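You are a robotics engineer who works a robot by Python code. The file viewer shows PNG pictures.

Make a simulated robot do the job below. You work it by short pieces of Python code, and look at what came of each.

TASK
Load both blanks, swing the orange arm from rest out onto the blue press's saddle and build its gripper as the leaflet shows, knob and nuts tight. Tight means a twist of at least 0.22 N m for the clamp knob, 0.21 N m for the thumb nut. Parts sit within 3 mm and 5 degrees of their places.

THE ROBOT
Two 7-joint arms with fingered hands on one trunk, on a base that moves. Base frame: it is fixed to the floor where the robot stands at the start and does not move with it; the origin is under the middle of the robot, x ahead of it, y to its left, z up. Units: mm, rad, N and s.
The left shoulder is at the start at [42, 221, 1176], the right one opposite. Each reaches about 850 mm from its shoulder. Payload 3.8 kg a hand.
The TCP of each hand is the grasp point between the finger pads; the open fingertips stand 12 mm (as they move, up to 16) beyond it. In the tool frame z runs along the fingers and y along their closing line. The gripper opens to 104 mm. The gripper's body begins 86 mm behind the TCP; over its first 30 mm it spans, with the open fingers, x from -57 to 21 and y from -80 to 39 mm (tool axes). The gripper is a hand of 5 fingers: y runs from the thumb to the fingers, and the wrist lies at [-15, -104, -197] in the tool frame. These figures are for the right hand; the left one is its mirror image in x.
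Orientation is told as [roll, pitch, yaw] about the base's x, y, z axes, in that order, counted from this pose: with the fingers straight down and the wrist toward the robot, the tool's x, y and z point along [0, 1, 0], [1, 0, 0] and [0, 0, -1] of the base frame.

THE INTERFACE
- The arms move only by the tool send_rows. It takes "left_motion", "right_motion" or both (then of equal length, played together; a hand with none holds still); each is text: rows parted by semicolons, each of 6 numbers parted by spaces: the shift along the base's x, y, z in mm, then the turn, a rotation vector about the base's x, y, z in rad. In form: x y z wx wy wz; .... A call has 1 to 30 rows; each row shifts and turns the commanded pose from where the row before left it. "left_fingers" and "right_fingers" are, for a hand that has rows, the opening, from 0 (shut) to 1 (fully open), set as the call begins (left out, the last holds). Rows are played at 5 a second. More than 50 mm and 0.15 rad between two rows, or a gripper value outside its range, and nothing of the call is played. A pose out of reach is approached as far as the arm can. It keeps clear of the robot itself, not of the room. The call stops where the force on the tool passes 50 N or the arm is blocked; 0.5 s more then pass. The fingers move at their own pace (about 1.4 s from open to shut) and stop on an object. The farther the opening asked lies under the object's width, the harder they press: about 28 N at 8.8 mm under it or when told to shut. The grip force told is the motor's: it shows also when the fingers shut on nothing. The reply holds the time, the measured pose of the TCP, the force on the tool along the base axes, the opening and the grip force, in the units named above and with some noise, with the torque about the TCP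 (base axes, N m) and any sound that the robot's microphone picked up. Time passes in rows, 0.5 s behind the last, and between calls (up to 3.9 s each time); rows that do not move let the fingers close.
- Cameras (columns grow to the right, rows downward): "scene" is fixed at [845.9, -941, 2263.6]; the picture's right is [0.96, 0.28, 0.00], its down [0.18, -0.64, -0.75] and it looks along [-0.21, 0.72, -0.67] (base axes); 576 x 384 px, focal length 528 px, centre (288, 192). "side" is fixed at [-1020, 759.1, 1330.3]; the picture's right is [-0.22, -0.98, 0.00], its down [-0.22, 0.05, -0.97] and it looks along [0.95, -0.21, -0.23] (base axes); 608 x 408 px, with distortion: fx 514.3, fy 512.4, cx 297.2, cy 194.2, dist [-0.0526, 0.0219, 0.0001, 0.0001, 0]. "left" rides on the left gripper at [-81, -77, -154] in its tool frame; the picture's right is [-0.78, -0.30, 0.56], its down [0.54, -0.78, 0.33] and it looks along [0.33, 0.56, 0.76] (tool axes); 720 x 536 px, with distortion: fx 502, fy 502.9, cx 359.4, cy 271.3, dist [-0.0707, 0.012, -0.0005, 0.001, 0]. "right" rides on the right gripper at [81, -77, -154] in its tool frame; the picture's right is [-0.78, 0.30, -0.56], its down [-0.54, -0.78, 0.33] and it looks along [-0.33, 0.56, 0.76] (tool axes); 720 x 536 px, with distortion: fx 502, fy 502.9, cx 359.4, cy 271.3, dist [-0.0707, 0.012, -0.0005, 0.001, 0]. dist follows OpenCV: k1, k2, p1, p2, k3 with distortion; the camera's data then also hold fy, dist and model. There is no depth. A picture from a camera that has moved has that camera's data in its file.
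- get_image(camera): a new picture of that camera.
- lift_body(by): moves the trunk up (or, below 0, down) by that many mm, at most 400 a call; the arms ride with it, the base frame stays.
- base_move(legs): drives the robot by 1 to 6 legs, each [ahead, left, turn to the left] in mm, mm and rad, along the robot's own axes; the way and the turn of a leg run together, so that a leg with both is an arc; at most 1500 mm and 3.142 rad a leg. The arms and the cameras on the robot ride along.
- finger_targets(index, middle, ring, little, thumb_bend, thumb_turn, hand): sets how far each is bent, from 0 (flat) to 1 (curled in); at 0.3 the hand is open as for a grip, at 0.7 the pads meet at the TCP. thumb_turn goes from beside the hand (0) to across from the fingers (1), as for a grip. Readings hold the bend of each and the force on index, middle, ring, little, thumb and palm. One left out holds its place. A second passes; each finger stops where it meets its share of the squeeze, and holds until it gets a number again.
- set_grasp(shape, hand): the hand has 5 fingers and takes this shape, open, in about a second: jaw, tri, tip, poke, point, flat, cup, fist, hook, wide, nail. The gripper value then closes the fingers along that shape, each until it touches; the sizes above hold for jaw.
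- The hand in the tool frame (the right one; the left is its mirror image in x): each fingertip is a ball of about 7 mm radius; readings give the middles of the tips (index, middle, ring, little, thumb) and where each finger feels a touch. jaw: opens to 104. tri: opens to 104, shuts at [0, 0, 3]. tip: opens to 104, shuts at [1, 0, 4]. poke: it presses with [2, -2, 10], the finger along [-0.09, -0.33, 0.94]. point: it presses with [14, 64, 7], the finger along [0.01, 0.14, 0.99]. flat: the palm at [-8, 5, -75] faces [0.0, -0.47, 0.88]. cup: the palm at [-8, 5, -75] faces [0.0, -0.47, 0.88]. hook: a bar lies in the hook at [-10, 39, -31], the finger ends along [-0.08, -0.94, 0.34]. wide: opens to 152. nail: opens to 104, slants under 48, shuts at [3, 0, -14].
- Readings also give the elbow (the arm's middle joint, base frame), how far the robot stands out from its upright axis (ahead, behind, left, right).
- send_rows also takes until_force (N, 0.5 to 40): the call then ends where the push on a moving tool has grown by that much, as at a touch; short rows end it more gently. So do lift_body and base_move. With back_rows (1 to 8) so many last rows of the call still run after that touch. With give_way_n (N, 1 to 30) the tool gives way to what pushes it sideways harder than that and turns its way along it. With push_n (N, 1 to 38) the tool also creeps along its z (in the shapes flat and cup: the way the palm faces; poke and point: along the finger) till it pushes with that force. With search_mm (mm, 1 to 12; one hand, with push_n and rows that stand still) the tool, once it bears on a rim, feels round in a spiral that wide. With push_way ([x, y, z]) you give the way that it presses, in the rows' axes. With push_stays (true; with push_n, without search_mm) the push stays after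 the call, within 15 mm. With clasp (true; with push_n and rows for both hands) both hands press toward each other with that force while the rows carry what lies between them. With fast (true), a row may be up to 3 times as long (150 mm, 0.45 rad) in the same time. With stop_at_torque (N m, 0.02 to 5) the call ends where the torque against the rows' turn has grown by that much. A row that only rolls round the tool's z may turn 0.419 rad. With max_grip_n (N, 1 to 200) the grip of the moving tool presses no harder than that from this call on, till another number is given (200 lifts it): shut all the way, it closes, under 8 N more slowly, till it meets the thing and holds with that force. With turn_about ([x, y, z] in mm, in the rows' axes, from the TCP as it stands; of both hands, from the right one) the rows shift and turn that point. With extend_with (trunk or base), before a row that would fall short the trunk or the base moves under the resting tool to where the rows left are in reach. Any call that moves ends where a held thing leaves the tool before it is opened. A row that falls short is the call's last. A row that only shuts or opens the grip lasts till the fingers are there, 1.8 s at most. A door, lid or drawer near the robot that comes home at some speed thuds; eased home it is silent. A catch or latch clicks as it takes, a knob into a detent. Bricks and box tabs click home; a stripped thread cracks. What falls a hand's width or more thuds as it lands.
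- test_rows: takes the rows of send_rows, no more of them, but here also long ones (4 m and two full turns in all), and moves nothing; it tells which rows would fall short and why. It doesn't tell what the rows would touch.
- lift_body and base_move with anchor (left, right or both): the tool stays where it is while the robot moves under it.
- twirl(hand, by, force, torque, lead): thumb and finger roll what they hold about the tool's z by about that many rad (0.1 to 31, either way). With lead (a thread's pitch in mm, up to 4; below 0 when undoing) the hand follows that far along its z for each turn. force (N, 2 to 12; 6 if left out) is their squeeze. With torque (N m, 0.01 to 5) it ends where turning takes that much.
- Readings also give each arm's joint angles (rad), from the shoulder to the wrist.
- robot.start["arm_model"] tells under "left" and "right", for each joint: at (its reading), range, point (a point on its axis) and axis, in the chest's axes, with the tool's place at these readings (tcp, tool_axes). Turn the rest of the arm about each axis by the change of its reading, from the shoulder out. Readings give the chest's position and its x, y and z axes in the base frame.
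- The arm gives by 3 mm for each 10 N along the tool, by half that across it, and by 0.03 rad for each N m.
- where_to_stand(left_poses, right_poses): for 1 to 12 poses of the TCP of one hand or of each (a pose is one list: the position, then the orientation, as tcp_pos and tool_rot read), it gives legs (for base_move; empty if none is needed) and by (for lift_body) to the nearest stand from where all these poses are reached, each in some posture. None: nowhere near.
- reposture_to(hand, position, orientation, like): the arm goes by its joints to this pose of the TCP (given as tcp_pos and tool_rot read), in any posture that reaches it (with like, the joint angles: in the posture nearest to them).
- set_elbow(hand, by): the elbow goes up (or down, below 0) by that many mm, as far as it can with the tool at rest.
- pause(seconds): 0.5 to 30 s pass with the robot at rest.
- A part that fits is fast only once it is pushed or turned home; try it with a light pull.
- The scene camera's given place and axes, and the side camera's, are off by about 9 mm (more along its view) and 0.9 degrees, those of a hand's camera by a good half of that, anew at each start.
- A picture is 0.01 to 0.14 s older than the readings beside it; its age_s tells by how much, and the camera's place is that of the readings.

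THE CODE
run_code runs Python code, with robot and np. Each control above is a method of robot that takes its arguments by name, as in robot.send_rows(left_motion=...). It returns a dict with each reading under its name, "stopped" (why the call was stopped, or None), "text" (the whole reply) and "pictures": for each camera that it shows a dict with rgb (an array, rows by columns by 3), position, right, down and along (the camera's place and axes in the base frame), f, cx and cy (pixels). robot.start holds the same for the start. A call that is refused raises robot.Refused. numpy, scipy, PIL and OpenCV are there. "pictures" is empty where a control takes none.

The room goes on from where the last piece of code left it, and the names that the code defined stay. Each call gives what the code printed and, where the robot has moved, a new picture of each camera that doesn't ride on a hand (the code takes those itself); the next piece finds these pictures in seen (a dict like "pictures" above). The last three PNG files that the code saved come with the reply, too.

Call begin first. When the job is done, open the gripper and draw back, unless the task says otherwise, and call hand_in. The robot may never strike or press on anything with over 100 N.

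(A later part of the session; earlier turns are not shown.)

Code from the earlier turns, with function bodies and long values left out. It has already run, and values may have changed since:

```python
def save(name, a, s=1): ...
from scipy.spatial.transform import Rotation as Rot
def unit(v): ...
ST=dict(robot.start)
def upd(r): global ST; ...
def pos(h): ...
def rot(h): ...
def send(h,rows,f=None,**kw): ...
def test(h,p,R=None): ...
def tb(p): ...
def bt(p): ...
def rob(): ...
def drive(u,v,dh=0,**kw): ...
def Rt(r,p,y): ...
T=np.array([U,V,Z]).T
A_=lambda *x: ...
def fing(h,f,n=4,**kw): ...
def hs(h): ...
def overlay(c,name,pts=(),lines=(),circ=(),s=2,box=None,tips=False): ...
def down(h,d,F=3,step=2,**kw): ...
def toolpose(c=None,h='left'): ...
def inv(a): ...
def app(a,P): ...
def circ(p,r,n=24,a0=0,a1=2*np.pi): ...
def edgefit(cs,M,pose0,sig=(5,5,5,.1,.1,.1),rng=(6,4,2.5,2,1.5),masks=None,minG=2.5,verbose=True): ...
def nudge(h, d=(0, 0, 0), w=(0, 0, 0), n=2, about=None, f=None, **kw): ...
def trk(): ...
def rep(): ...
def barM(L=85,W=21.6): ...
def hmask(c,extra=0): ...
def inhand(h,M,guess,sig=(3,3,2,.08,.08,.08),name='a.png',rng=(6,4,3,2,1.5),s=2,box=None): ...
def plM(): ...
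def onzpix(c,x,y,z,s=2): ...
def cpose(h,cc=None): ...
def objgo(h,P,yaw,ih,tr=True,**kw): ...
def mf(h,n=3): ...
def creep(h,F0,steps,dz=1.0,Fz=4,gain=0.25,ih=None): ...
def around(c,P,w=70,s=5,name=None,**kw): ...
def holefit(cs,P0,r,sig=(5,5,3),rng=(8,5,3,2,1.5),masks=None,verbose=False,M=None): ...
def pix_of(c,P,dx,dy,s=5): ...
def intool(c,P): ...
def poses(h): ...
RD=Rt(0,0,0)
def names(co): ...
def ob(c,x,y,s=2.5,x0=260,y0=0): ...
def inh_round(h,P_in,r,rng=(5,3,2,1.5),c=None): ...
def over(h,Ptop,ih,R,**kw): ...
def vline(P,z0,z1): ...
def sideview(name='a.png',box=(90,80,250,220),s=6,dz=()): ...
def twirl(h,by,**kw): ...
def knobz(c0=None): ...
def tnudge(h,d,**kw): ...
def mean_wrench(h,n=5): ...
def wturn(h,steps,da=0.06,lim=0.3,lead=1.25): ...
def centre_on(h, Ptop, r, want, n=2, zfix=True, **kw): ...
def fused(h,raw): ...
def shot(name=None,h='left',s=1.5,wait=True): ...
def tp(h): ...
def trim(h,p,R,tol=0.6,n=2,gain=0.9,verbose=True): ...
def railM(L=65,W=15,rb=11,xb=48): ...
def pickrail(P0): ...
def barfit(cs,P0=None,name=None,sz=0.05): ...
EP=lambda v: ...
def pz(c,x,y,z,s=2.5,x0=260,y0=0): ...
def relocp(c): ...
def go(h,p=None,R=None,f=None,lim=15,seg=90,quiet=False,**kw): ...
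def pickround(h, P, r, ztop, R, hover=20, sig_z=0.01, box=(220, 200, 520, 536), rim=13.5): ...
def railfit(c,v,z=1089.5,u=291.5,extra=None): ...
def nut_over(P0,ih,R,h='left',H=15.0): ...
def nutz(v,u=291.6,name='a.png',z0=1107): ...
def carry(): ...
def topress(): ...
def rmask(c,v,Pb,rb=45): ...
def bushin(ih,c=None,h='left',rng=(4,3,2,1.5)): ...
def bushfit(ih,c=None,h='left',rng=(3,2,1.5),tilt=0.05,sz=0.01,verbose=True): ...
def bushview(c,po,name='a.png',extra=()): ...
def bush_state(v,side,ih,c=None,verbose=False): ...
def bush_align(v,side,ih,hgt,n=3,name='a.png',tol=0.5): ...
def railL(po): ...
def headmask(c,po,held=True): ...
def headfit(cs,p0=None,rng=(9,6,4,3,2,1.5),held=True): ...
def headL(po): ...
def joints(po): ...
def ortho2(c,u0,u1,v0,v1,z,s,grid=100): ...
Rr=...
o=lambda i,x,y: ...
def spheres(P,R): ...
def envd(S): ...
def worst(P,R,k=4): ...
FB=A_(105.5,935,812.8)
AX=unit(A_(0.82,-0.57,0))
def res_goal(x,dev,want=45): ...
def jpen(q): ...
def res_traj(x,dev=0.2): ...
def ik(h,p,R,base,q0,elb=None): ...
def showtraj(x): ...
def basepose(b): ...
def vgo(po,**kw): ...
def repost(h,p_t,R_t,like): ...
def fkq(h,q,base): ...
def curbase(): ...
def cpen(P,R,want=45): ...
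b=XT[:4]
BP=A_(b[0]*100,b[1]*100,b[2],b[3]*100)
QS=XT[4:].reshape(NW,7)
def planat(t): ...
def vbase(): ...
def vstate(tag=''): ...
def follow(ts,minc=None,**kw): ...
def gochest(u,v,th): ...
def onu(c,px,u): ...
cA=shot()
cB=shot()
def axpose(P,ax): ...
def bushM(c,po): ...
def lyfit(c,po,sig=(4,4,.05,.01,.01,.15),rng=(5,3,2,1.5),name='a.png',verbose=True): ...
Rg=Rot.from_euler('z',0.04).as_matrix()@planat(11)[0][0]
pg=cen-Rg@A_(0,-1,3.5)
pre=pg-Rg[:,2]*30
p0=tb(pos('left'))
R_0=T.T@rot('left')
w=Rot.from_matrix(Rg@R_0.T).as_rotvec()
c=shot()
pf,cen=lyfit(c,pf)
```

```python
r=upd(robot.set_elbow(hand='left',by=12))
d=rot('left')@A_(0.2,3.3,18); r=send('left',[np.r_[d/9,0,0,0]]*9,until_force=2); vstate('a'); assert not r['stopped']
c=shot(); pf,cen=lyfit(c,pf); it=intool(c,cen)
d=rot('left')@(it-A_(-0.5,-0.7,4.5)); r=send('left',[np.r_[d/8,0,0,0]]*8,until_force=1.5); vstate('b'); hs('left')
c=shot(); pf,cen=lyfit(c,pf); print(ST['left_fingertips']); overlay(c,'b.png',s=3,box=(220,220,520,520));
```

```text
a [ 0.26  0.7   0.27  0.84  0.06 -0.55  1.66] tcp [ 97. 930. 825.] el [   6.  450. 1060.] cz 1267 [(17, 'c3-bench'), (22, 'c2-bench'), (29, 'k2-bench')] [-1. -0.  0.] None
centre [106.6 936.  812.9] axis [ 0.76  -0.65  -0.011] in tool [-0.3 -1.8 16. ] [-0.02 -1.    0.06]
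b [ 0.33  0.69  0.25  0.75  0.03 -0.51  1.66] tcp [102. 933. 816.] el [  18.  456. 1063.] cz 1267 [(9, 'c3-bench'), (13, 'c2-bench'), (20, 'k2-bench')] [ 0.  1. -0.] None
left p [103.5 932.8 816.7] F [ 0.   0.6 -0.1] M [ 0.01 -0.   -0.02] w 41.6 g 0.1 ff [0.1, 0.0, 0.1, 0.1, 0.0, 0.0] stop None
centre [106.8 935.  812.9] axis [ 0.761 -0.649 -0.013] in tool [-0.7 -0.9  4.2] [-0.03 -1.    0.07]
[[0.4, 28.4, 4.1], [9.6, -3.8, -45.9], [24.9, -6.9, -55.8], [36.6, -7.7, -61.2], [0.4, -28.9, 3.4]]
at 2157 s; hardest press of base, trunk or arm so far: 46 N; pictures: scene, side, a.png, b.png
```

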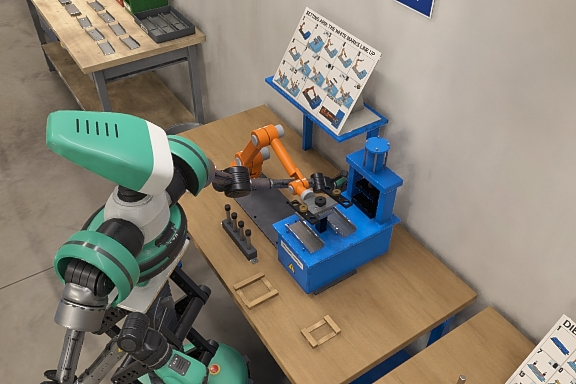

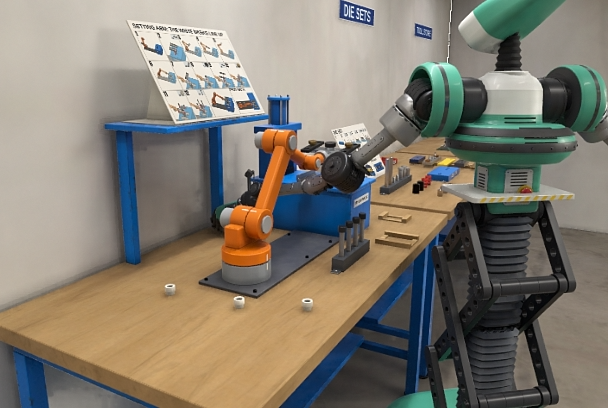

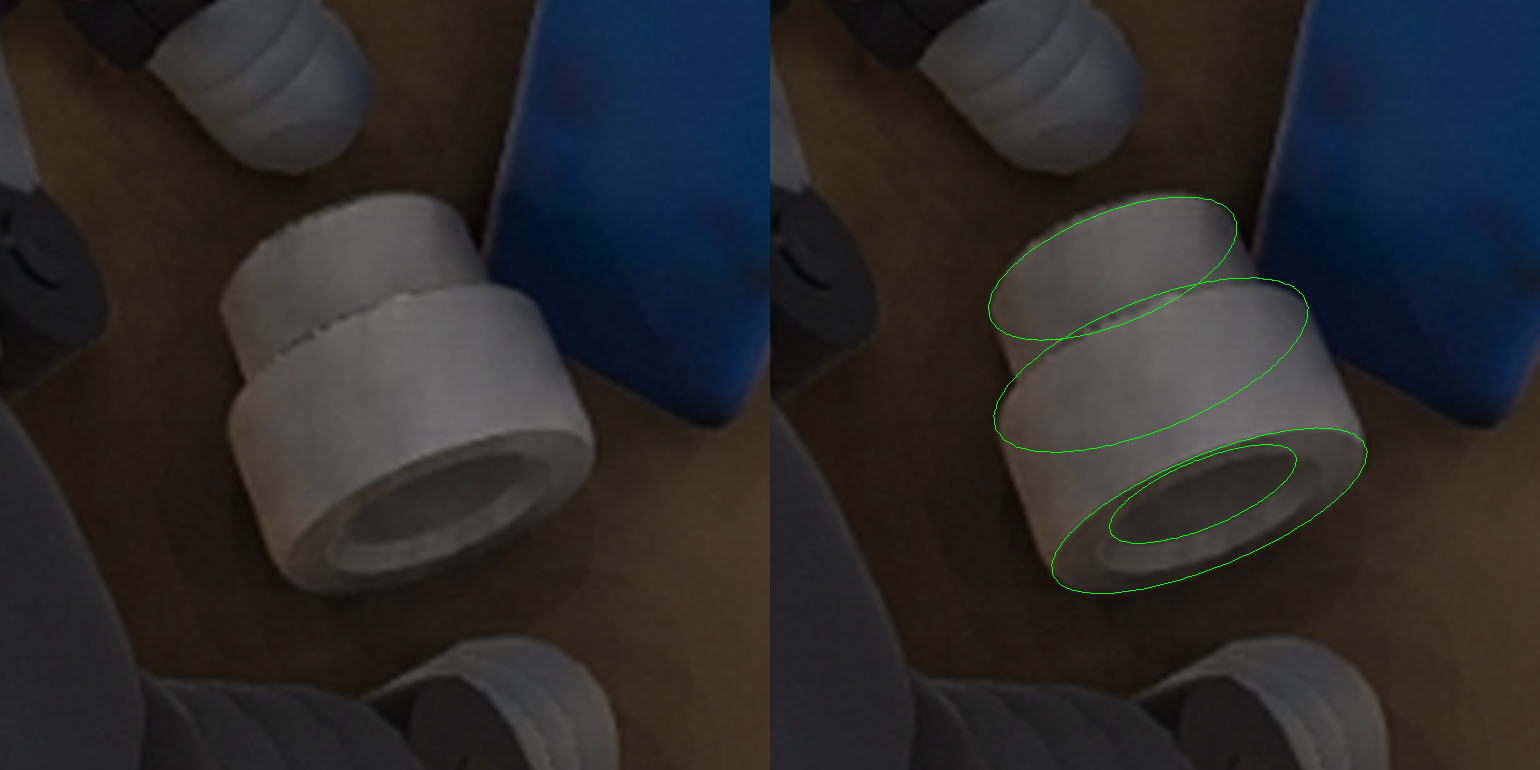

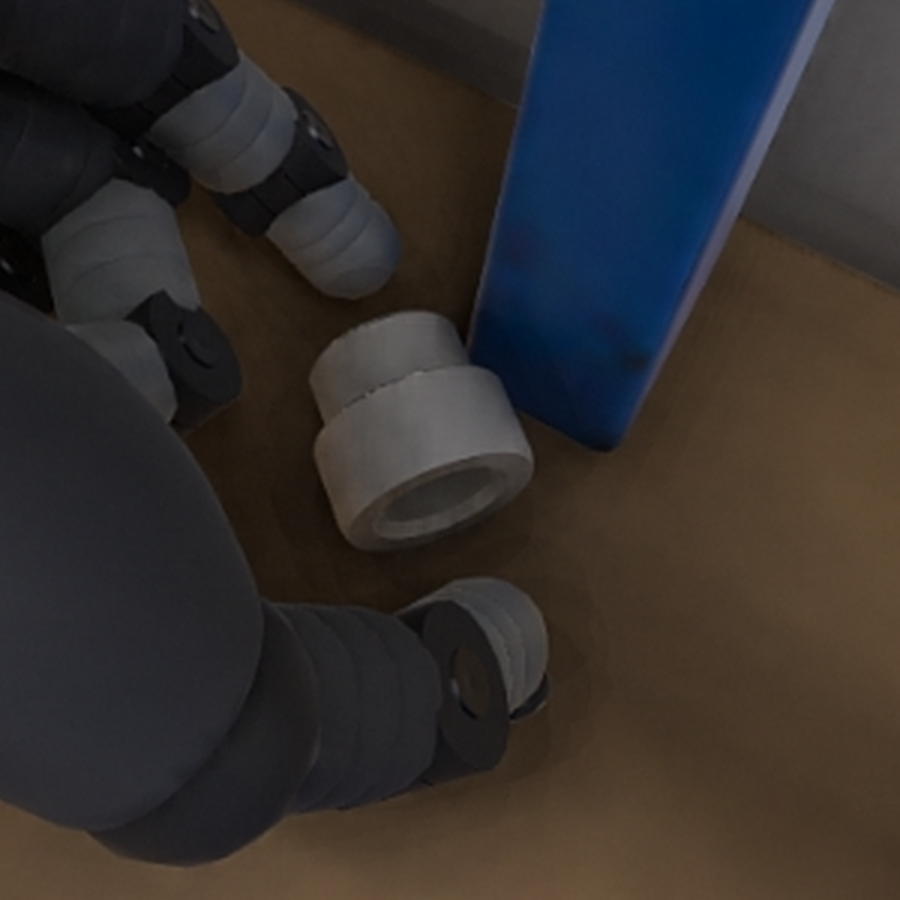

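```python
fing('left',0.0,n=10,max_grip_n=3); hs('left'); print(ST['left_fingertips'],ST['left_touch'])
c=shot(); a1=overlay(c,None,s=3,box=(240,240,480,480))
r=send('left',[np.r_[bt(-Rg[:,2]*2.5),0,0,0]]*8,until_force=3); hs('left'); print(ST['left_fingertips'],ST['left_touch'])
c=shot(); a2=overlay(c,None,s=3,box=(240,240,480,480)); save('a.png',np.hstack([a1,a2]))
```

```text
left p [103.5 932.9 816.3] F [-0.3  0.5  0.4] M [0.01 0.01 0.03] w 9.0 g 2.7 ff [5.4, 0.0, 0.0, 0.0, 4.3, 0.0] stop None
[[-1.0, 12.3, 3.6], [9.2, -3.3, -53.0], [24.6, -5.9, -61.3], [35.3, -7.1, -65.9], [-0.7, -13.8, 2.9]] [[-0.8, 10.5, -0.7], None, None, None, [0.1, -11.1, -4.0]]
left p [ 94.6 922.8 830.7] F [-0.2  0.6  0.5] M [-0.   -0.01 -0.02] w 9.0 g 3.1 ff [5.6, 0.0, 0.1, 0.0, 4.3, 0.0] stop None
[[-1.0, 12.3, 3.6], [9.2, -3.3, -53.0], [24.6, -5.9, -61.3], [35.3, -7.1, -65.9], [-0.7, -13.8, 2.9]] [[-0.9, 9.9, -1.5], None, None, None, [-0.2, -11.1, -4.7]]
at 2164 s; hardest press of base, trunk or arm so far: 46 N; pictures: scene, side, a.png
```

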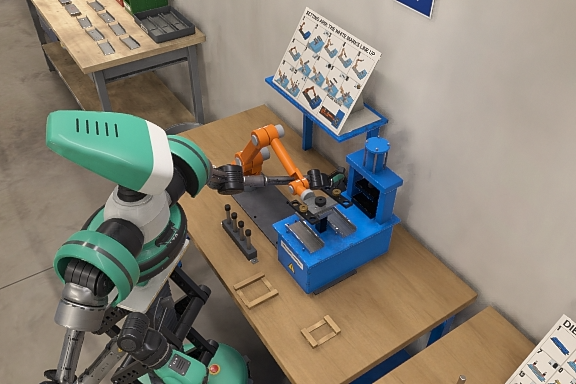

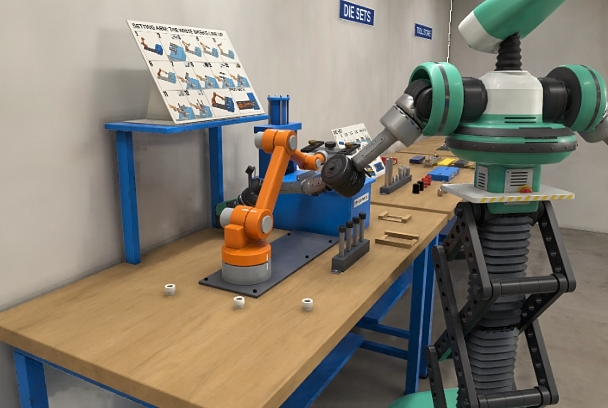

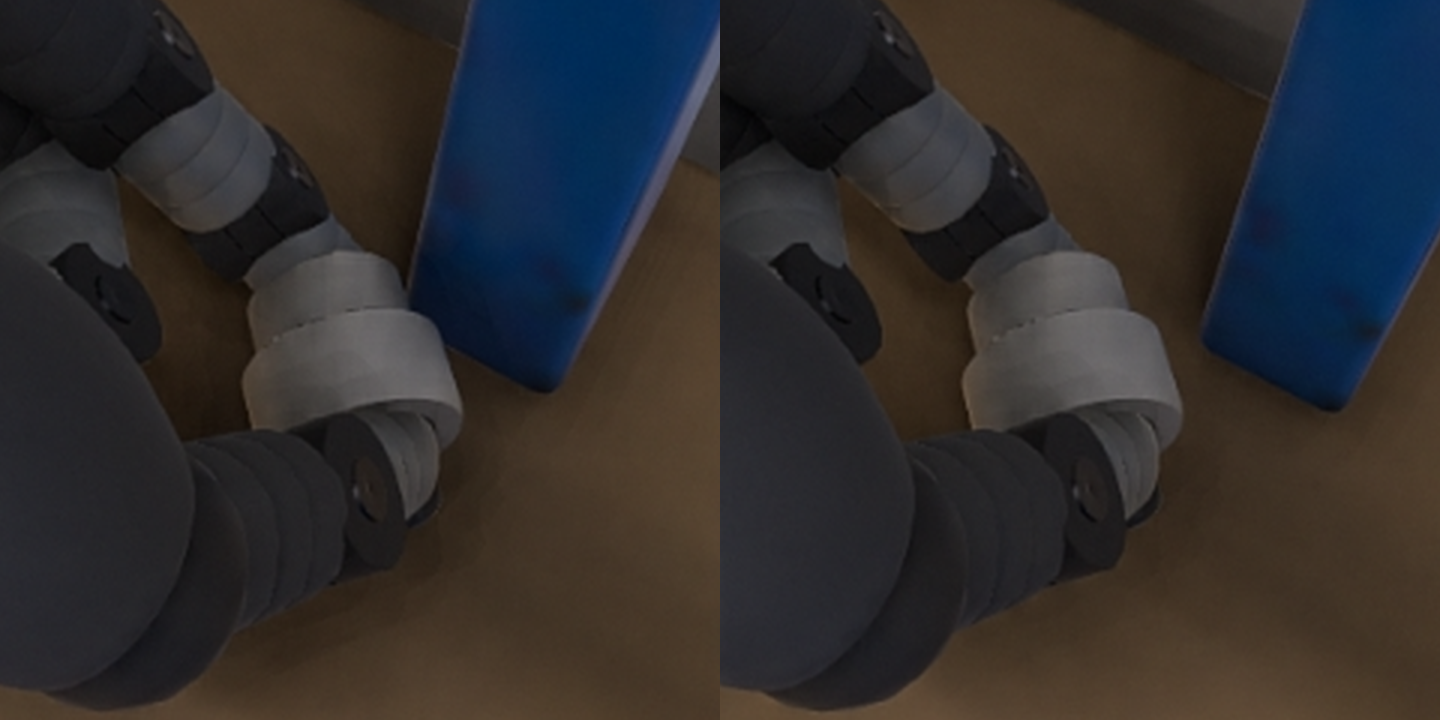

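```python
_planat=planat
def planat(t):
    (R,p),el,q=_planat(t); return (R,p+A_(0,0,np.interp(t,[6,8.5],[0,8]))),el,q
follow(np.arange(10,-0.1,-0.5),minc=26,until_force=4); hs('left')
c=shot(); overlay(c,'a.png',s=3,box=(240,240,480,480));
```

```text
10.0 dz -6 [ 0.01  0.8   0.22  1.02  0.31 -0.44  1.49] tcp [ 95. 900. 828.] el [ -49.  433. 1068.] cz 1268 [(23, 'c3-bench'), (28, 'c2-bench'), (37, 'k2-bench')] [-0. -0. -0.] None
9.5 dz -7 [-0.11  0.8   0.25  1.13  0.31 -0.4   1.48] tcp [100. 878. 826.] el [ -69.  418. 1067.] cz 1268 [(22, 'c3-bench'), (27, 'c2-bench'), (36, 'c1-bench')] [-0. -0. -1.] None
9.0 dz -12 [-0.22  0.76  0.34  1.23  0.37 -0.36  1.33] tcp [ 95. 857. 829.] el [ -84.  397. 1062.] cz 1268 [(25, 'c3-bench'), (30, 'c2-bench'), (38, 'fore-or1')] [1. 0. 0.] None
8.5 dz -7 [-0.35  0.75  0.38  1.33  0.36 -0.31  1.31] tcp [ 93. 833. 828.] el [-103.  380. 1065.] cz 1268 [(26, 'c3-bench'), (31, 'c2-bench'), (36, 'th2-bench')] [-1.  0. -0.] None
8.0 dz -11 [-0.41  0.7   0.44  1.4   0.44 -0.28  1.14] tcp [ 91. 815. 832.] el [-112.  361. 1061.] cz 1268 [(31, 'c3-bench'), (35, 'c2-bench'), (38, 'th2-bench')] [-0.  1. -0.] None
7.5 dz -6 [-0.52  0.68  0.48  1.49  0.44 -0.24  1.11] tcp [ 88. 791. 835.] el [-129.  345. 1068.] cz 1268 [(35, 'th2-plate'), (36, 'c3-bench'), (40, 'th2-bench')] [-0. -1. -1.] None
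7.0 dz -7 [-0.61  0.66  0.49  1.54  0.42 -0.16  1.08] tcp [ 84. 769. 834.] el [-142.  330. 1074.] cz 1268 [(25, 'th2-plate'), (37, 'th2-bench'), (37, 'c3-bench')] [ 1.  1. -0.] None
6.5 dz -9 [-0.69  0.65  0.52  1.62  0.49 -0.16  0.97] tcp [ 83. 750. 840.] el [-152.  317. 1081.] cz 1267 [(30, 'th2-plate'), (40, 'cam-or3'), (42, 'th2-bench')] [-0.  0.  0.] None
6.0 dz -6 [-0.78  0.63  0.55  1.7   0.48 -0.14  0.94] tcp [ 83. 725. 844.] el [-165.  302. 1091.] cz 1267 [(34, 'th2-plate'), (42, 'c3-plate'), (43, 'wr5-or1')] [ 0. -0. -0.] None
5.5 dz -16 [-0.79  0.51  0.61  1.82  0.65 -0.23  0.7 ] tcp [ 86. 703. 856.] el [-162.  271. 1082.] cz 1267 [(41, 'cam-or4'), (42, 'cam-or3'), (44, 'wr5-or1')] [-0.  0.  0.] None
5.0 dz -13 [-0.82  0.43  0.67  1.93  0.76 -0.3   0.55] tcp [ 90. 679. 872.] el [-161.  245. 1080.] cz 1268 [(43, 'cam-or4'), (44, 'cam-or3'), (45, 'wr5-or1')] [-0.  0. -0.] None
4.5 dz -19 [-0.81  0.35  0.72  1.98  0.91 -0.36  0.43] tcp [ 90. 667. 884.] el [-153.  225. 1072.] cz 1267 [(42, 'wr5-or1'), (44, 'cam-or3'), (47, 'cam-or4')] [ 1. -1. -0.] None
4.0 dz -16 [-0.8   0.26  0.77  2.04  1.02 -0.44  0.35] tcp [ 94. 652. 897.] el [-144.  205. 1064.] cz 1267 [(43, 'wr5-or1'), (47, 'cam-or3'), (55, 'cam-or4')] [ 0. -1. -0.] None
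3.5 dz -12 [-0.8   0.2   0.8   2.09  1.12 -0.5   0.31] tcp [ 98. 635. 909.] el [-137.  188. 1062.] cz 1267 [(46, 'wr5-or1'), (53, 'cam-or3'), (54, 'wr6-or1')] [ 0. -1.  0.] None
3.0 dz -15 [-0.81  0.16  0.84  2.12  1.26 -0.56  0.23] tcp [ 99. 620. 924.] el [-134.  176. 1064.] cz 1268 [(45, 'wr5-or1'), (49, 'wr6-or1'), (56, 'wr5-or2')] [ 1.  0. -2.] None
2.5 dz -13 [-0.81  0.1   0.89  2.14  1.42 -0.64  0.14] tcp [ 97. 606. 936.] el [-127.  163. 1061.] cz 1268 [(45, 'wr5-or1'), (45, 'wr6-or1'), (54, 'palm-or1')] [-0.  1.  0.] None
2.0 dz -8 [-0.78  0.04  0.94  2.16  1.5  -0.74  0.11] tcp [102. 590. 951.] el [-114.  152. 1055.] cz 1268 [(46, 'wr6-or1'), (48, 'wr5-or1'), (52, 'k1-or3')] [-1.  1. -1.] None
1.5 dz -3 [-0.79  0.    0.98  2.16  1.66 -0.81  0.03] tcp [ 97. 573. 964.] el [-111.  141. 1058.] cz 1268 [(45, 'wr6-or1'), (48, 'cam-or2'), (49, 'palm-or1')] [-0.  0. -0.] None
1.0 dz -5 [-0.79 -0.02  1.02  2.16  1.79 -0.89 -0.03] tcp [ 98. 560. 981.] el [-108.  136. 1057.] cz 1268 [(44, 'cam-or2'), (45, 'wr6-or1'), (47, 'palm-or1')] [-0.  0.  0.] None
0.5 dz -13 [-0.81 -0.04  1.05  2.17  1.9  -0.96 -0.04] tcp [  97.  546. 1001.] el [-108.  131. 1062.] cz 1268 [(42, 'cam-or2'), (43, 'k1-or3'), (45, 'palm-or1')] [0. 0. 0.] None
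0.0 dz -12 [-0.82 -0.05  1.08  2.16  2.01 -1.04 -0.05] tcp [  94.  531. 1018.] el [-108.  127. 1063.] cz 1267 [(44, 'palm-or1'), (45, 'k1-or3'), (45, 'cam-or2')] [-0.  1.  1.] None
left p [  94.1  531.9 1017.3] F [-0.2  0.6  0.8] M [-0.   -0.01  0.  ] w 6.9 g 2.8 ff [6.0, 0.1, 0.0, 0.1, 4.0, 0.1] stop None
at 2202 s; hardest press of base, trunk or arm so far: 46 N; pictures: scene, side, a.png
```

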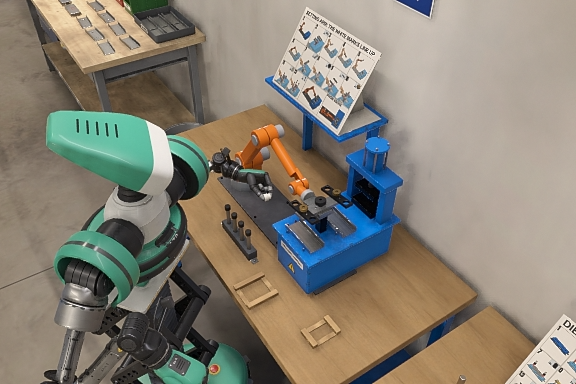

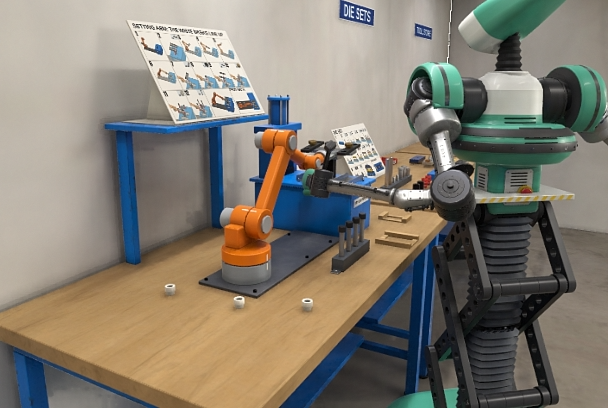

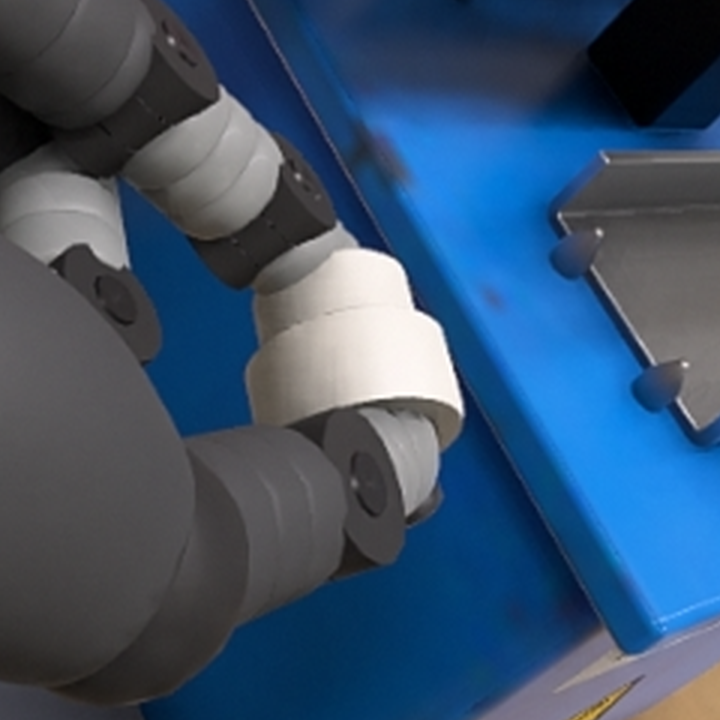

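```python
gochest(170,-100,BP[2]); vstate('a'); gochest(150,-330,BP[2]); vstate('b')
r=upd(robot.lift_body(by=float(1377-curbase()[3]))); print(curbase(),r['stopped'])
drive(100,-330,0); drive(100,-330,0); vstate('c'); hs('left')
b=rob()[0]; Rr=T.T@Rt(0,0,0.3)
r=repost('left',A_(b[0]-260,b[1]+440,1150),Rr,[0.7,1.0,-0.8,2.2,0.7,-1.4,0.9]); vstate('d'); hs('left')
```

```text
drive (array([185.548, -87.448]), np.float64(-0.9053386688512244)) None
a [-0.82 -0.05  1.08  2.16  2.01 -1.04 -0.05] tcp [  94.  379. 1018.] el [-109.  -24. 1063.] cz 1267 [(60, 'c3-plung'), (62, 'k2-plung'), (72, 'h2-plung')] [-1. -0. -1.] None
drive (array([ 167.367, -319.951]), np.float64(-0.9043386688512244)) None
b [-0.82 -0.05  1.08  2.16  2.01 -1.04 -0.05] tcp [  75.  151. 1016.] el [-127. -252. 1063.] cz 1266 [(212, 'k2-bench'), (217, 'c3-bench'), (226, 'k2-plung')] [-1. -0.  1.] None
[ 142.145 -336.213   -0.903 1377.6      0.   ] None
drive (array([ 100.92 , -329.681]), np.float64(-0.00533866885122436)) None
Traceback (most recent call last):
  File "code270", line 3, in <module>
    drive(100,-330,0); drive(100,-330,0); vstate('c'); hs('left')
                       ~~~~~^^^^^^^^^^^^
  File "code6", line 16, in drive
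    r=upd(robot.base_move(legs=legs,**kw)); print('drive',rob(),r['stopped']); return r
          ~~~~~~~~~~~~~~~^^^^^^^^^^^^^^^^
Refused: legs must be a list of 1 to 6 entries
at 2211 s; hardest press of base, trunk or arm so far: 46 N; pictures: scene, side
```

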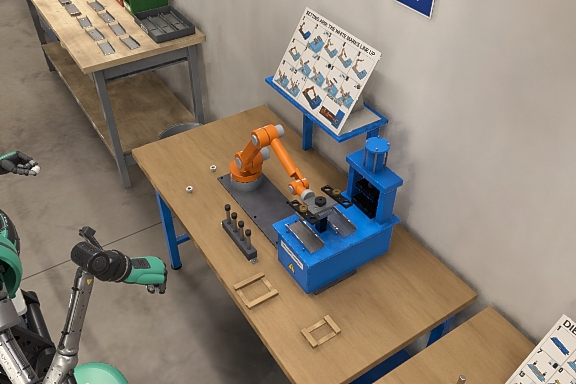

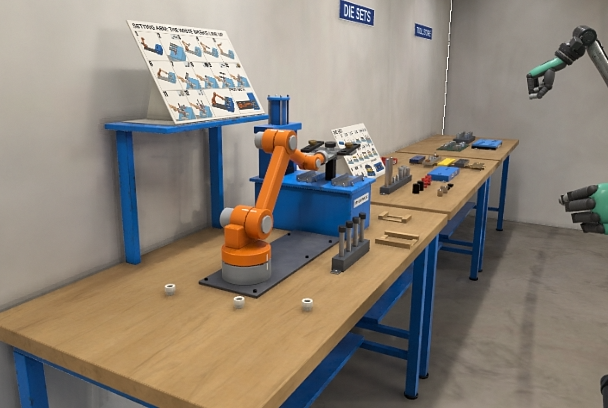

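```python
_drive=drive
def drive(u,v,dh=0,**kw):
    b,th=rob()
    if np.hypot(b[0]-u,b[1]-v)<=3.2 and abs(th-dh)<=0.0101: return dict(stopped=None)
    return _drive(u,v,dh,**kw)
vstate('c'); hs('left'); b=rob()[0]
tgt=A_(b[0]-330,b[1]+450,1100); print(test('left',bt(tgt),Rt(0,0,0.4)))
go('left',tgt,Rt(0,0,0.4),step=20); vstate('d')
for i in range(3):
    dz=1230-ST['left_elbow'][2]
    if dz>10: upd(robot.set_elbow(hand='left',by=float(min(dz,60)))); vstate('e')
hs('left')
```

```text
c [-0.69 -0.1   1.14  2.16  1.86 -1.15  0.03] tcp [-324. -110. 1129.] el [-118. -495. 1144.] cz 1378 [(518, 'idx-bench'), (521, 'k2-bench'), (522, 'c2-bench')] [ 1. -0.  0.] None
left p [-325.2 -109.5 1126.9] F [ 0.8 -0.1  0. ] M [-0.02  0.01  0.02] w 6.9 g 3.4 ff [5.7, 0.1, 0.0, 0.1, 3.8, 0.0] stop None
every row is in reach
left fingertips at the last pose, as now bent (base frame): [[-89.0, 249.0, 1097.0], [-103.0, 239.0, 1154.0], [-119.0, 242.0, 1162.0], [-129.0, 245.0, 1167.0], [-97.0, 228.0, 1098.0]]
left at [-229.6  122.2 1099.1] err 2.2 0.006 clear (451, 'cam-orange2') elb [-340. -257. 1188.] q [0.14, 0.853, -0.127, 2.117, 0.457, -1.538, 0.836]
d [ 0.14  0.85 -0.13  2.12  0.46 -1.54  0.84] tcp [-229.  121. 1099.] el [-338. -260. 1189.] cz 1378 [(350, 'idx-bench'), (362, 'c1-bench'), (369, 'c2-bench')] [-1. -0.  0.] None
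e [ 0.19  1.02 -0.25  2.12  0.55 -1.46  0.98] tcp [-228.  121. 1099.] el [-366. -258. 1228.] cz 1378 [(350, 'idx-bench'), (362, 'c1-bench'), (369, 'c2-bench')] [-0.  0.  0.] None
left p [-229.4  122.2 1099. ] F [-0.1  0.   0.3] M [ 0.    0.   -0.02] w 6.9 g 2.8 ff [5.4, 0.0, 0.0, 0.0, 3.7, 0.1] stop None
at 2218 s; hardest press of base, trunk or arm so far: 46 N; pictures: scene, side
```

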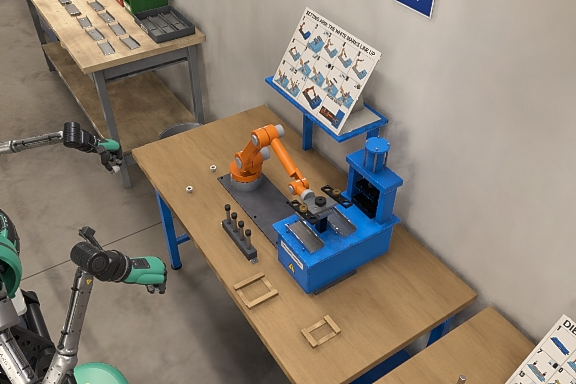

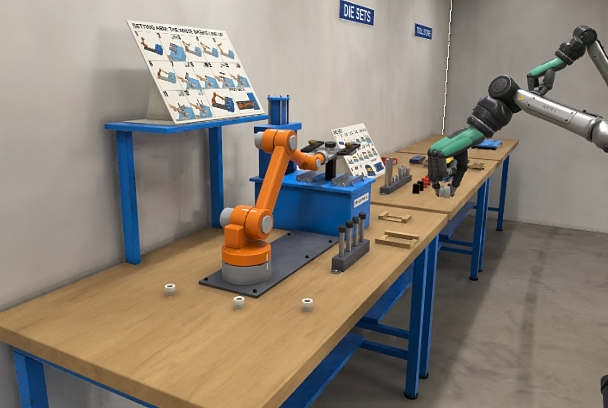

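```python
RDt=T.T@RD
def Ryt(yaw,tilt):
    # RD, tilted about tool y (tilt>0: little finger down, fingers point to +u), then yawed
    return Rot.from_euler('z',yaw).as_matrix()@Rot.from_euler('y',-tilt).as_matrix()@RDt
print(Ryt(0,0.7)[:,2].round(2))
drive(-250,-200); drive(-250,10); vstate('x'); bs=curbase(); q0=np.array(ST['left_joint angles'])
LP_=A_(-480,470,816)
for al in (-1.1,-0.8,-0.5):
    for nm,R in (('put',Ryt(al+np.pi/2,0)),('pick',Ryt(al,-0.82)),('stand',Ryt(al,0.75)),('stand2',Ryt(al+0.8,0.75))):
        q=ik('left',LP_,R,bs,q0); P,R_=fkq('left',q,bs); print(al,nm,q.round(2),np.linalg.norm(P[7]-LP_).round(1),worst(P,R_,3),test('left',bt(LP_),T@R).split('\n')[0][:70])
```

```text
[ 0.64  0.   -0.76]
drive (array([-241.537, -200.921]), np.float64(-0.004338668851224359)) None
drive (array([-255.838,    4.624]), np.float64(-0.003338668851224358)) None
x [ 0.19  1.02 -0.24  2.12  0.56 -1.46  0.97] tcp [-582.  460. 1100.] el [-720.   80. 1228.] cz 1378 [(318, 'idx-bench'), (321, 'c1-bench'), (324, 'c2-bench')] [ 1. -0.  0.] None
-1.1 put [ 0.19  0.48 -0.67  1.44 -0.12 -1.03  1.26] 0.0 [(35, 'idx-bench'), (38, 'c1-bench'), (41, 'c2-bench')] every row is in reach
-1.1 pick [ 0.08  0.69 -0.78  1.44 -0.56 -0.21  0.24] 0.0 [(25, 'idx-bench'), (28, 'th2-bench'), (32, 'cam-bench')] every row is in reach
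-1.1 stand [ 0.78  0.26 -0.14  0.21  1.1  -1.41 -1.35] 35.4 [(38, 'c3-bench'), (40, 'c2-bench'), (47, 'c1-bench')] left hand would fall short: row 5, 6 (row 5: the arm is stretched; sho
-1.1 stand2 [ 0.38  0.27  0.13  0.65  1.29 -1.13 -0.88] 0.1 [(6, 'c3-bench'), (11, 'c2-bench'), (17, 'k2-bench')] every row is in reach
-0.8 put [ 0.25  0.4  -0.7   1.37 -0.19 -1.23  1.52] 0.0 [(35, 'idx-bench'), (38, 'c1-bench'), (41, 'c2-bench')] every row is in reach
-0.8 pick [ 0.2   0.66 -0.99  1.46 -0.67 -0.61  0.59] 0.0 [(25, 'idx-bench'), (28, 'th2-bench'), (30, 'cam-bench')] every row is in reach
-0.8 stand [ 0.72  0.27  0.07  0.22  1.08 -1.32 -1.24] 20.9 [(25, 'c3-bench'), (29, 'c2-bench'), (37, 'k2-bench')] left hand would fall short: row 5 (row 5: the arm is stretched; short 
-0.8 stand2 [ 0.61  0.81 -1.44  1.02  0.1   0.37  1.86] 0.1 [(5, 'c3-bench'), (11, 'c2-bench'), (17, 'k2-bench')] every row is in reach
-0.5 put [ 0.32  0.31 -0.71  1.26 -0.2  -1.41  1.74] 0.0 [(35, 'idx-bench'), (38, 'c1-bench'), (41, 'c2-bench')] every row is in reach
-0.5 pick [ 0.29  0.56 -1.08  1.4  -0.6  -0.93  0.7 ] 0.0 [(25, 'idx-bench'), (28, 'th2-bench'), (29, 'cam-bench')] every row is in reach
-0.5 stand [ 0.63  0.28  0.17  0.27  1.16 -1.23 -1.12] 4.5 [(10, 'c3-bench'), (15, 'c2-bench'), (22, 'k2-bench')] left hand would fall short: row 4 (row 4: the arm is stretched; short 
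-0.5 stand2 [ 0.26  0.8  -0.97  1.24  0.64  0.05  1.23] 0.1 [(6, 'c3-bench'), (11, 'c2-bench'), (17, 'k2-bench')] every row is in reach
at 2223 s; hardest press of base, trunk or arm so far: 46 N; pictures: scene, side
```

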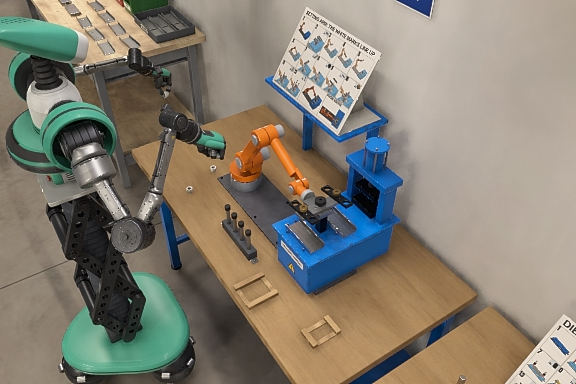

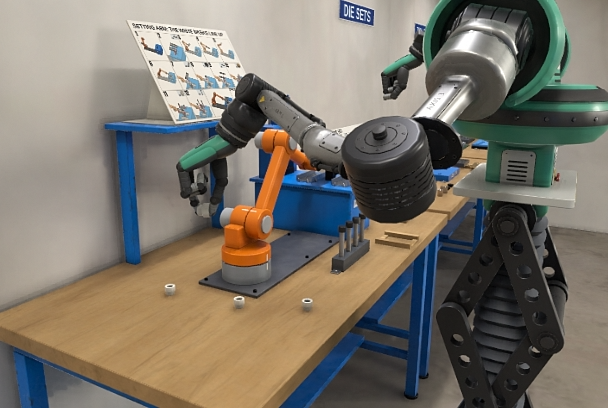

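```python
AL=-0.6; Rp_=Ryt(AL+np.pi/2,0)
go('left',(-490,460,920),T@Rp_,step=20); go('left',(-490,460,835),T@Rp_,step=15)
c=shot(); tp_=toolpose(c); ax=tp_[0]@A_(0,-1,0); pf=axpose(app(tp_,[(-0.5,-11,3.5)])[0],ax)
pf,cen=lyfit(c,pf,sig=(2,2,2,.1,.1,.1),rng=(4,3,2,1.5))
r=down('left',12,F=1.5,step=2); r=down('left',12,F=1.0,step=0.7); print(tp('left')[1])
```

```text
left at [-488.9  459.1  920.9] err 1.7 0.005 clear (134, 'cam-orange0') elb [-593.  115. 1127.] q [0.269, 0.483, -0.642, 1.698, -0.099, -1.63, 1.562]
left at [-490.   461.   835.2] err 1.0 0.004 clear (102, 'cam-orange0') elb [-567.  116. 1120.] q [0.271, 0.403, -0.705, 1.408, -0.173, -1.408, 1.663]
centre [-490.7  461.1  829.9] axis [ 0.794 -0.606  0.046] in tool [0.5 0.2 5.6] [ 0.06 -1.   -0.05]
left p [-490.8  460.9  823. ] F [-0.3  0.5  0.1] M [-0.01 -0.01 -0.04] w 6.8 g 2.7 ff [5.3, 0.1, 0.0, 0.0, 3.7, 0.0] stop None
left p [-489.8  460.9  814.6] F [0.4 0.6 0.7] M [0.02 0.01 0.01] w 6.9 g 3.6 ff [5.9, 0.0, 0.1, 0.0, 3.8, 0.0] stop stopped in row 14 (left hand): the force on the tool changed by as much as was asked; the commanded pose now lies on the row's line, as far along as the tool got
[-490.102  460.788  815.13 ]
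at 2234 s; hardest press of base, trunk or arm so far: 46 N; pictures: scene, side, a.png
```

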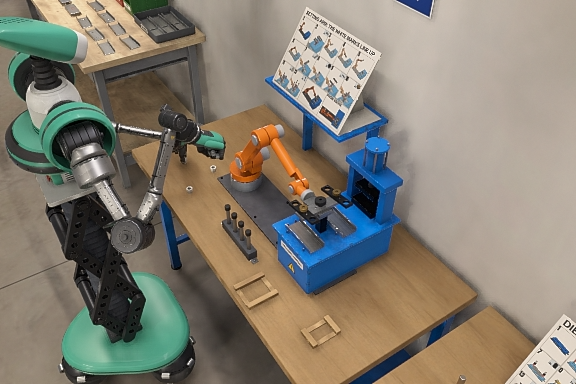

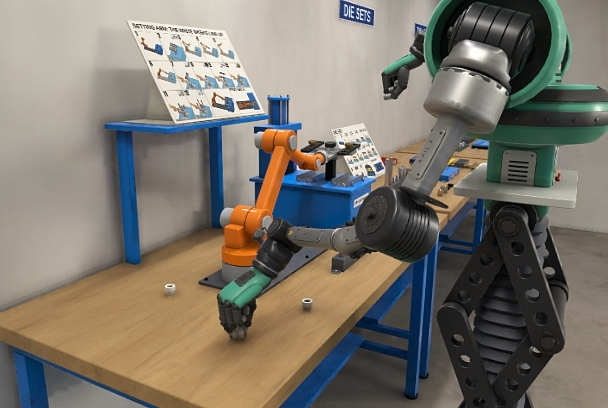

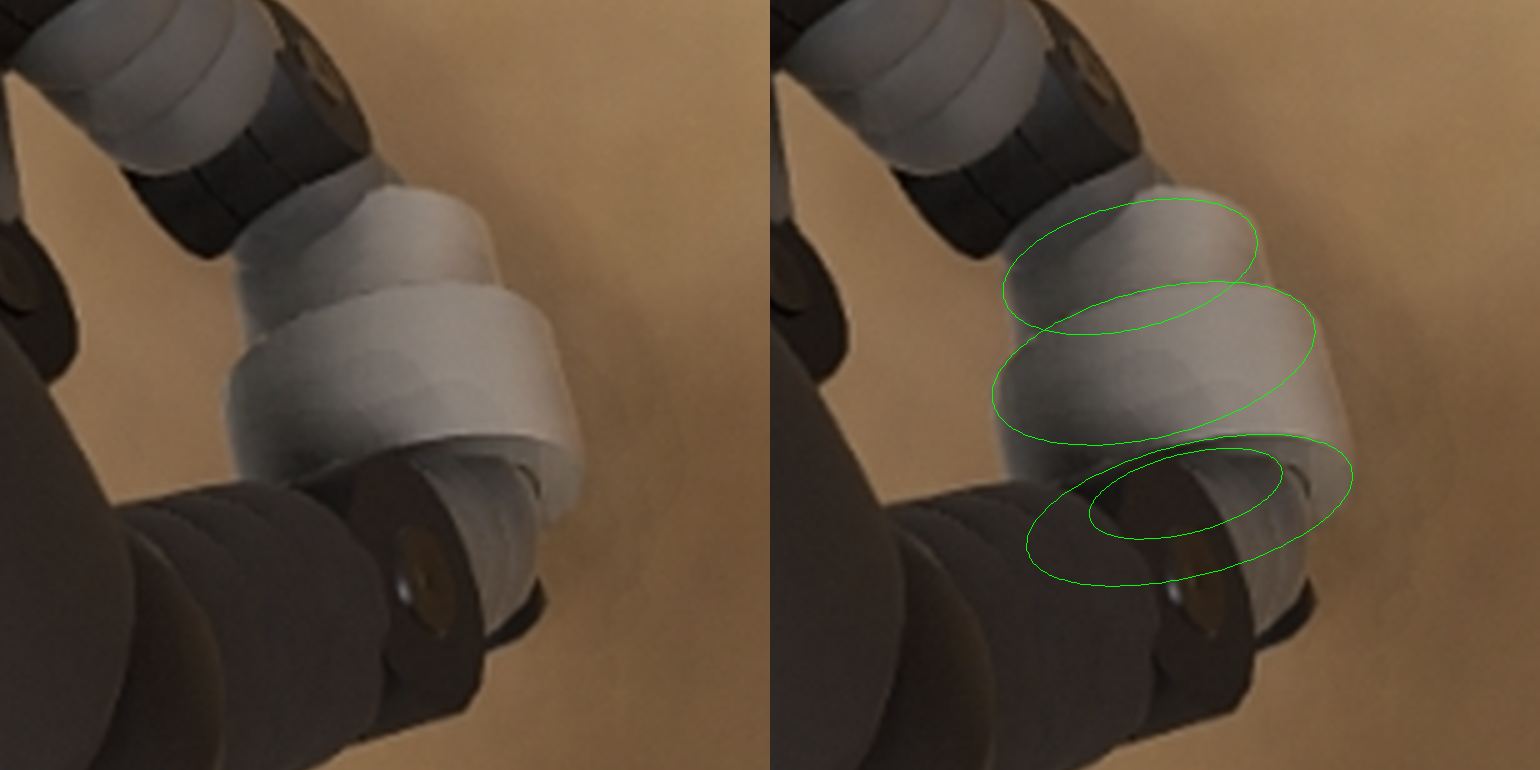

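```python
ims=[]
for f_ in (0.14,0.2,0.27,0.42):
    fing('left',f_,n=4); c=shot(); hs('left'); ims.append(overlay(c,None,s=3,box=(270,270,450,450)))
save('b.png',np.hstack(ims))
pf=axpose(A_(-490,461,812.9)+A_(np.cos(AL),np.sin(AL),0)*10.25,A_(np.cos(AL),np.sin(AL),0)); pf,cen=lyfit(c,pf,sig=(4,4,.05,.03,.03,.15)); c=shot(); pf,cen=lyfit(c,pf,sig=(4,4,.05,.03,.03,.15))
```

```text
left p [-489.8  460.9  814.4] F [ 0.7 -0.5  0.5] M [ 0.    0.   -0.02] w 13.7 g 0.0 ff [0.1, 0.0, 0.1, 0.0, 0.0, 0.1] stop None
left p [-489.8  460.9  814.4] F [0.6 0.7 0.3] M [ 0.01 -0.    0.  ] w 18.6 g 0.0 ff [0.0, 0.0, 0.0, 0.1, 0.0, 0.1] stop None
left p [-489.8  460.9  814.4] F [0.  0.6 0.4] M [-0.    0.04 -0.01] w 26.0 g 0.0 ff [0.1, 0.1, 0.0, 0.0, 0.0, 0.0] stop None
left p [-489.9  460.9  814.4] F [-0.4 -0.  -0.5] M [0.01 0.01 0.02] w 42.5 g 0.0 ff [0.0, 0.1, 0.0, 0.1, 0.0, 0.0] stop None
centre [-489.5  460.8  812.6] axis [ 0.824 -0.566  0.028] in tool [-0.4 -0.2  2.2] [ 0.01 -1.   -0.03]
centre [-488.9  459.7  812.3] axis [ 0.817 -0.574  0.054] in tool [ 0.2 -1.4  2.4] [ 0.02 -1.   -0.06]
at 2243 s; hardest press of base, trunk or arm so far: 46 N; pictures: scene, side, a.png
```

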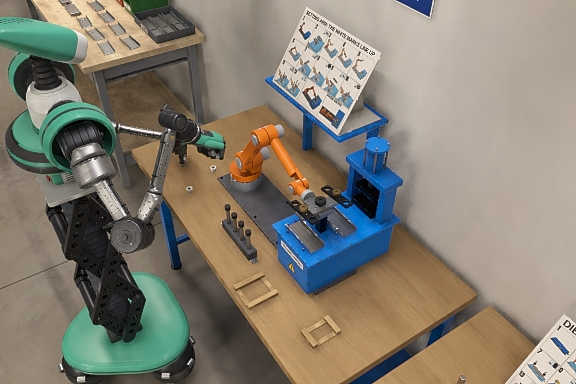

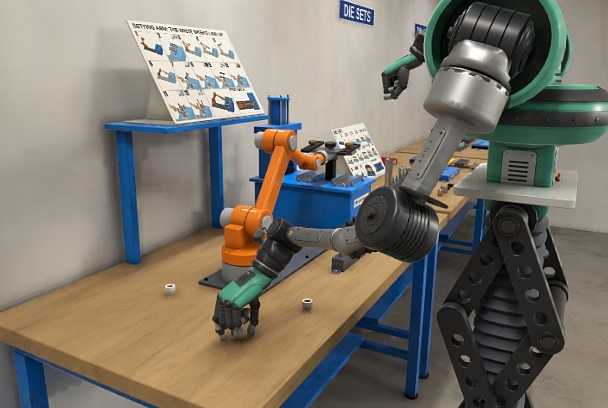

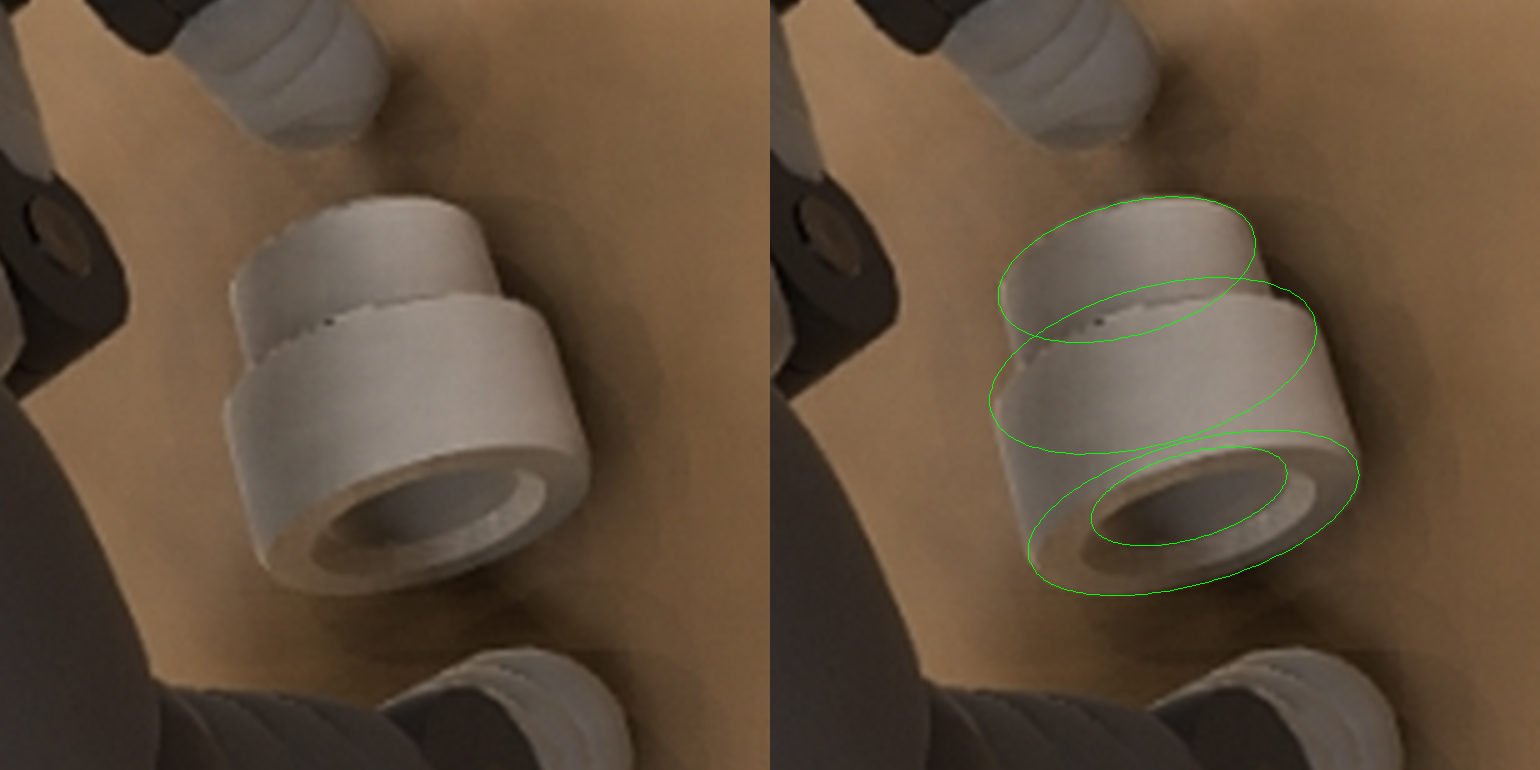

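```python
r=nudge('left',(0,0,70),n=7); AL=-0.6
av=A_(np.cos(AL),np.sin(AL),0); cc=A_(-489.3,460.5,812.9)+av*4.5
Rk=Ryt(AL,-0.82); pg=cc-Rk@A_(-0.5,-0.7,3.5)
go('left',pg-Rk[:,2]*50+A_(0,0,30),T@Rk,step=20); go('left',pg-Rk[:,2]*30,T@Rk,step=10); vstate('pre')
c=shot(); pf=axpose(A_(-489.3,460.5,812.9)+av*10.25,av); pf,cen=lyfit(c,pf,sig=(4,4,.05,.01,.01,.1))
```

```text
left at [-453.4  436.1  880.3] err 0.8 0.006 clear (103, 'cam-box4') elb [-652.  117. 1167.] q [0.394, 0.752, -1.283, 1.759, -0.466, -1.108, 0.663]
left at [-464.3  445.2  837.3] err 1.5 0.008 clear (61, 'cam-box4') elb [-641.  120. 1158.] q [0.398, 0.7, -1.314, 1.58, -0.524, -0.997, 0.763]
pre [ 0.4   0.7  -1.31  1.58 -0.52 -1.    0.76] tcp [-464.  443.  838.] el [-641.  119. 1159.] cz 1379 [(47, 'idx-bench'), (50, 'th2-bench'), (54, 'cam-bench')] [ 1. -1. -0.] None
centre [-488.7  459.2  812.8] axis [ 0.81  -0.586  0.007] in tool [ 2.4 -2.2 37.7] [-0.68 -0.02 -0.73]
at 2252 s; hardest press of base, trunk or arm so far: 46 N; pictures: scene, side, a.png
```

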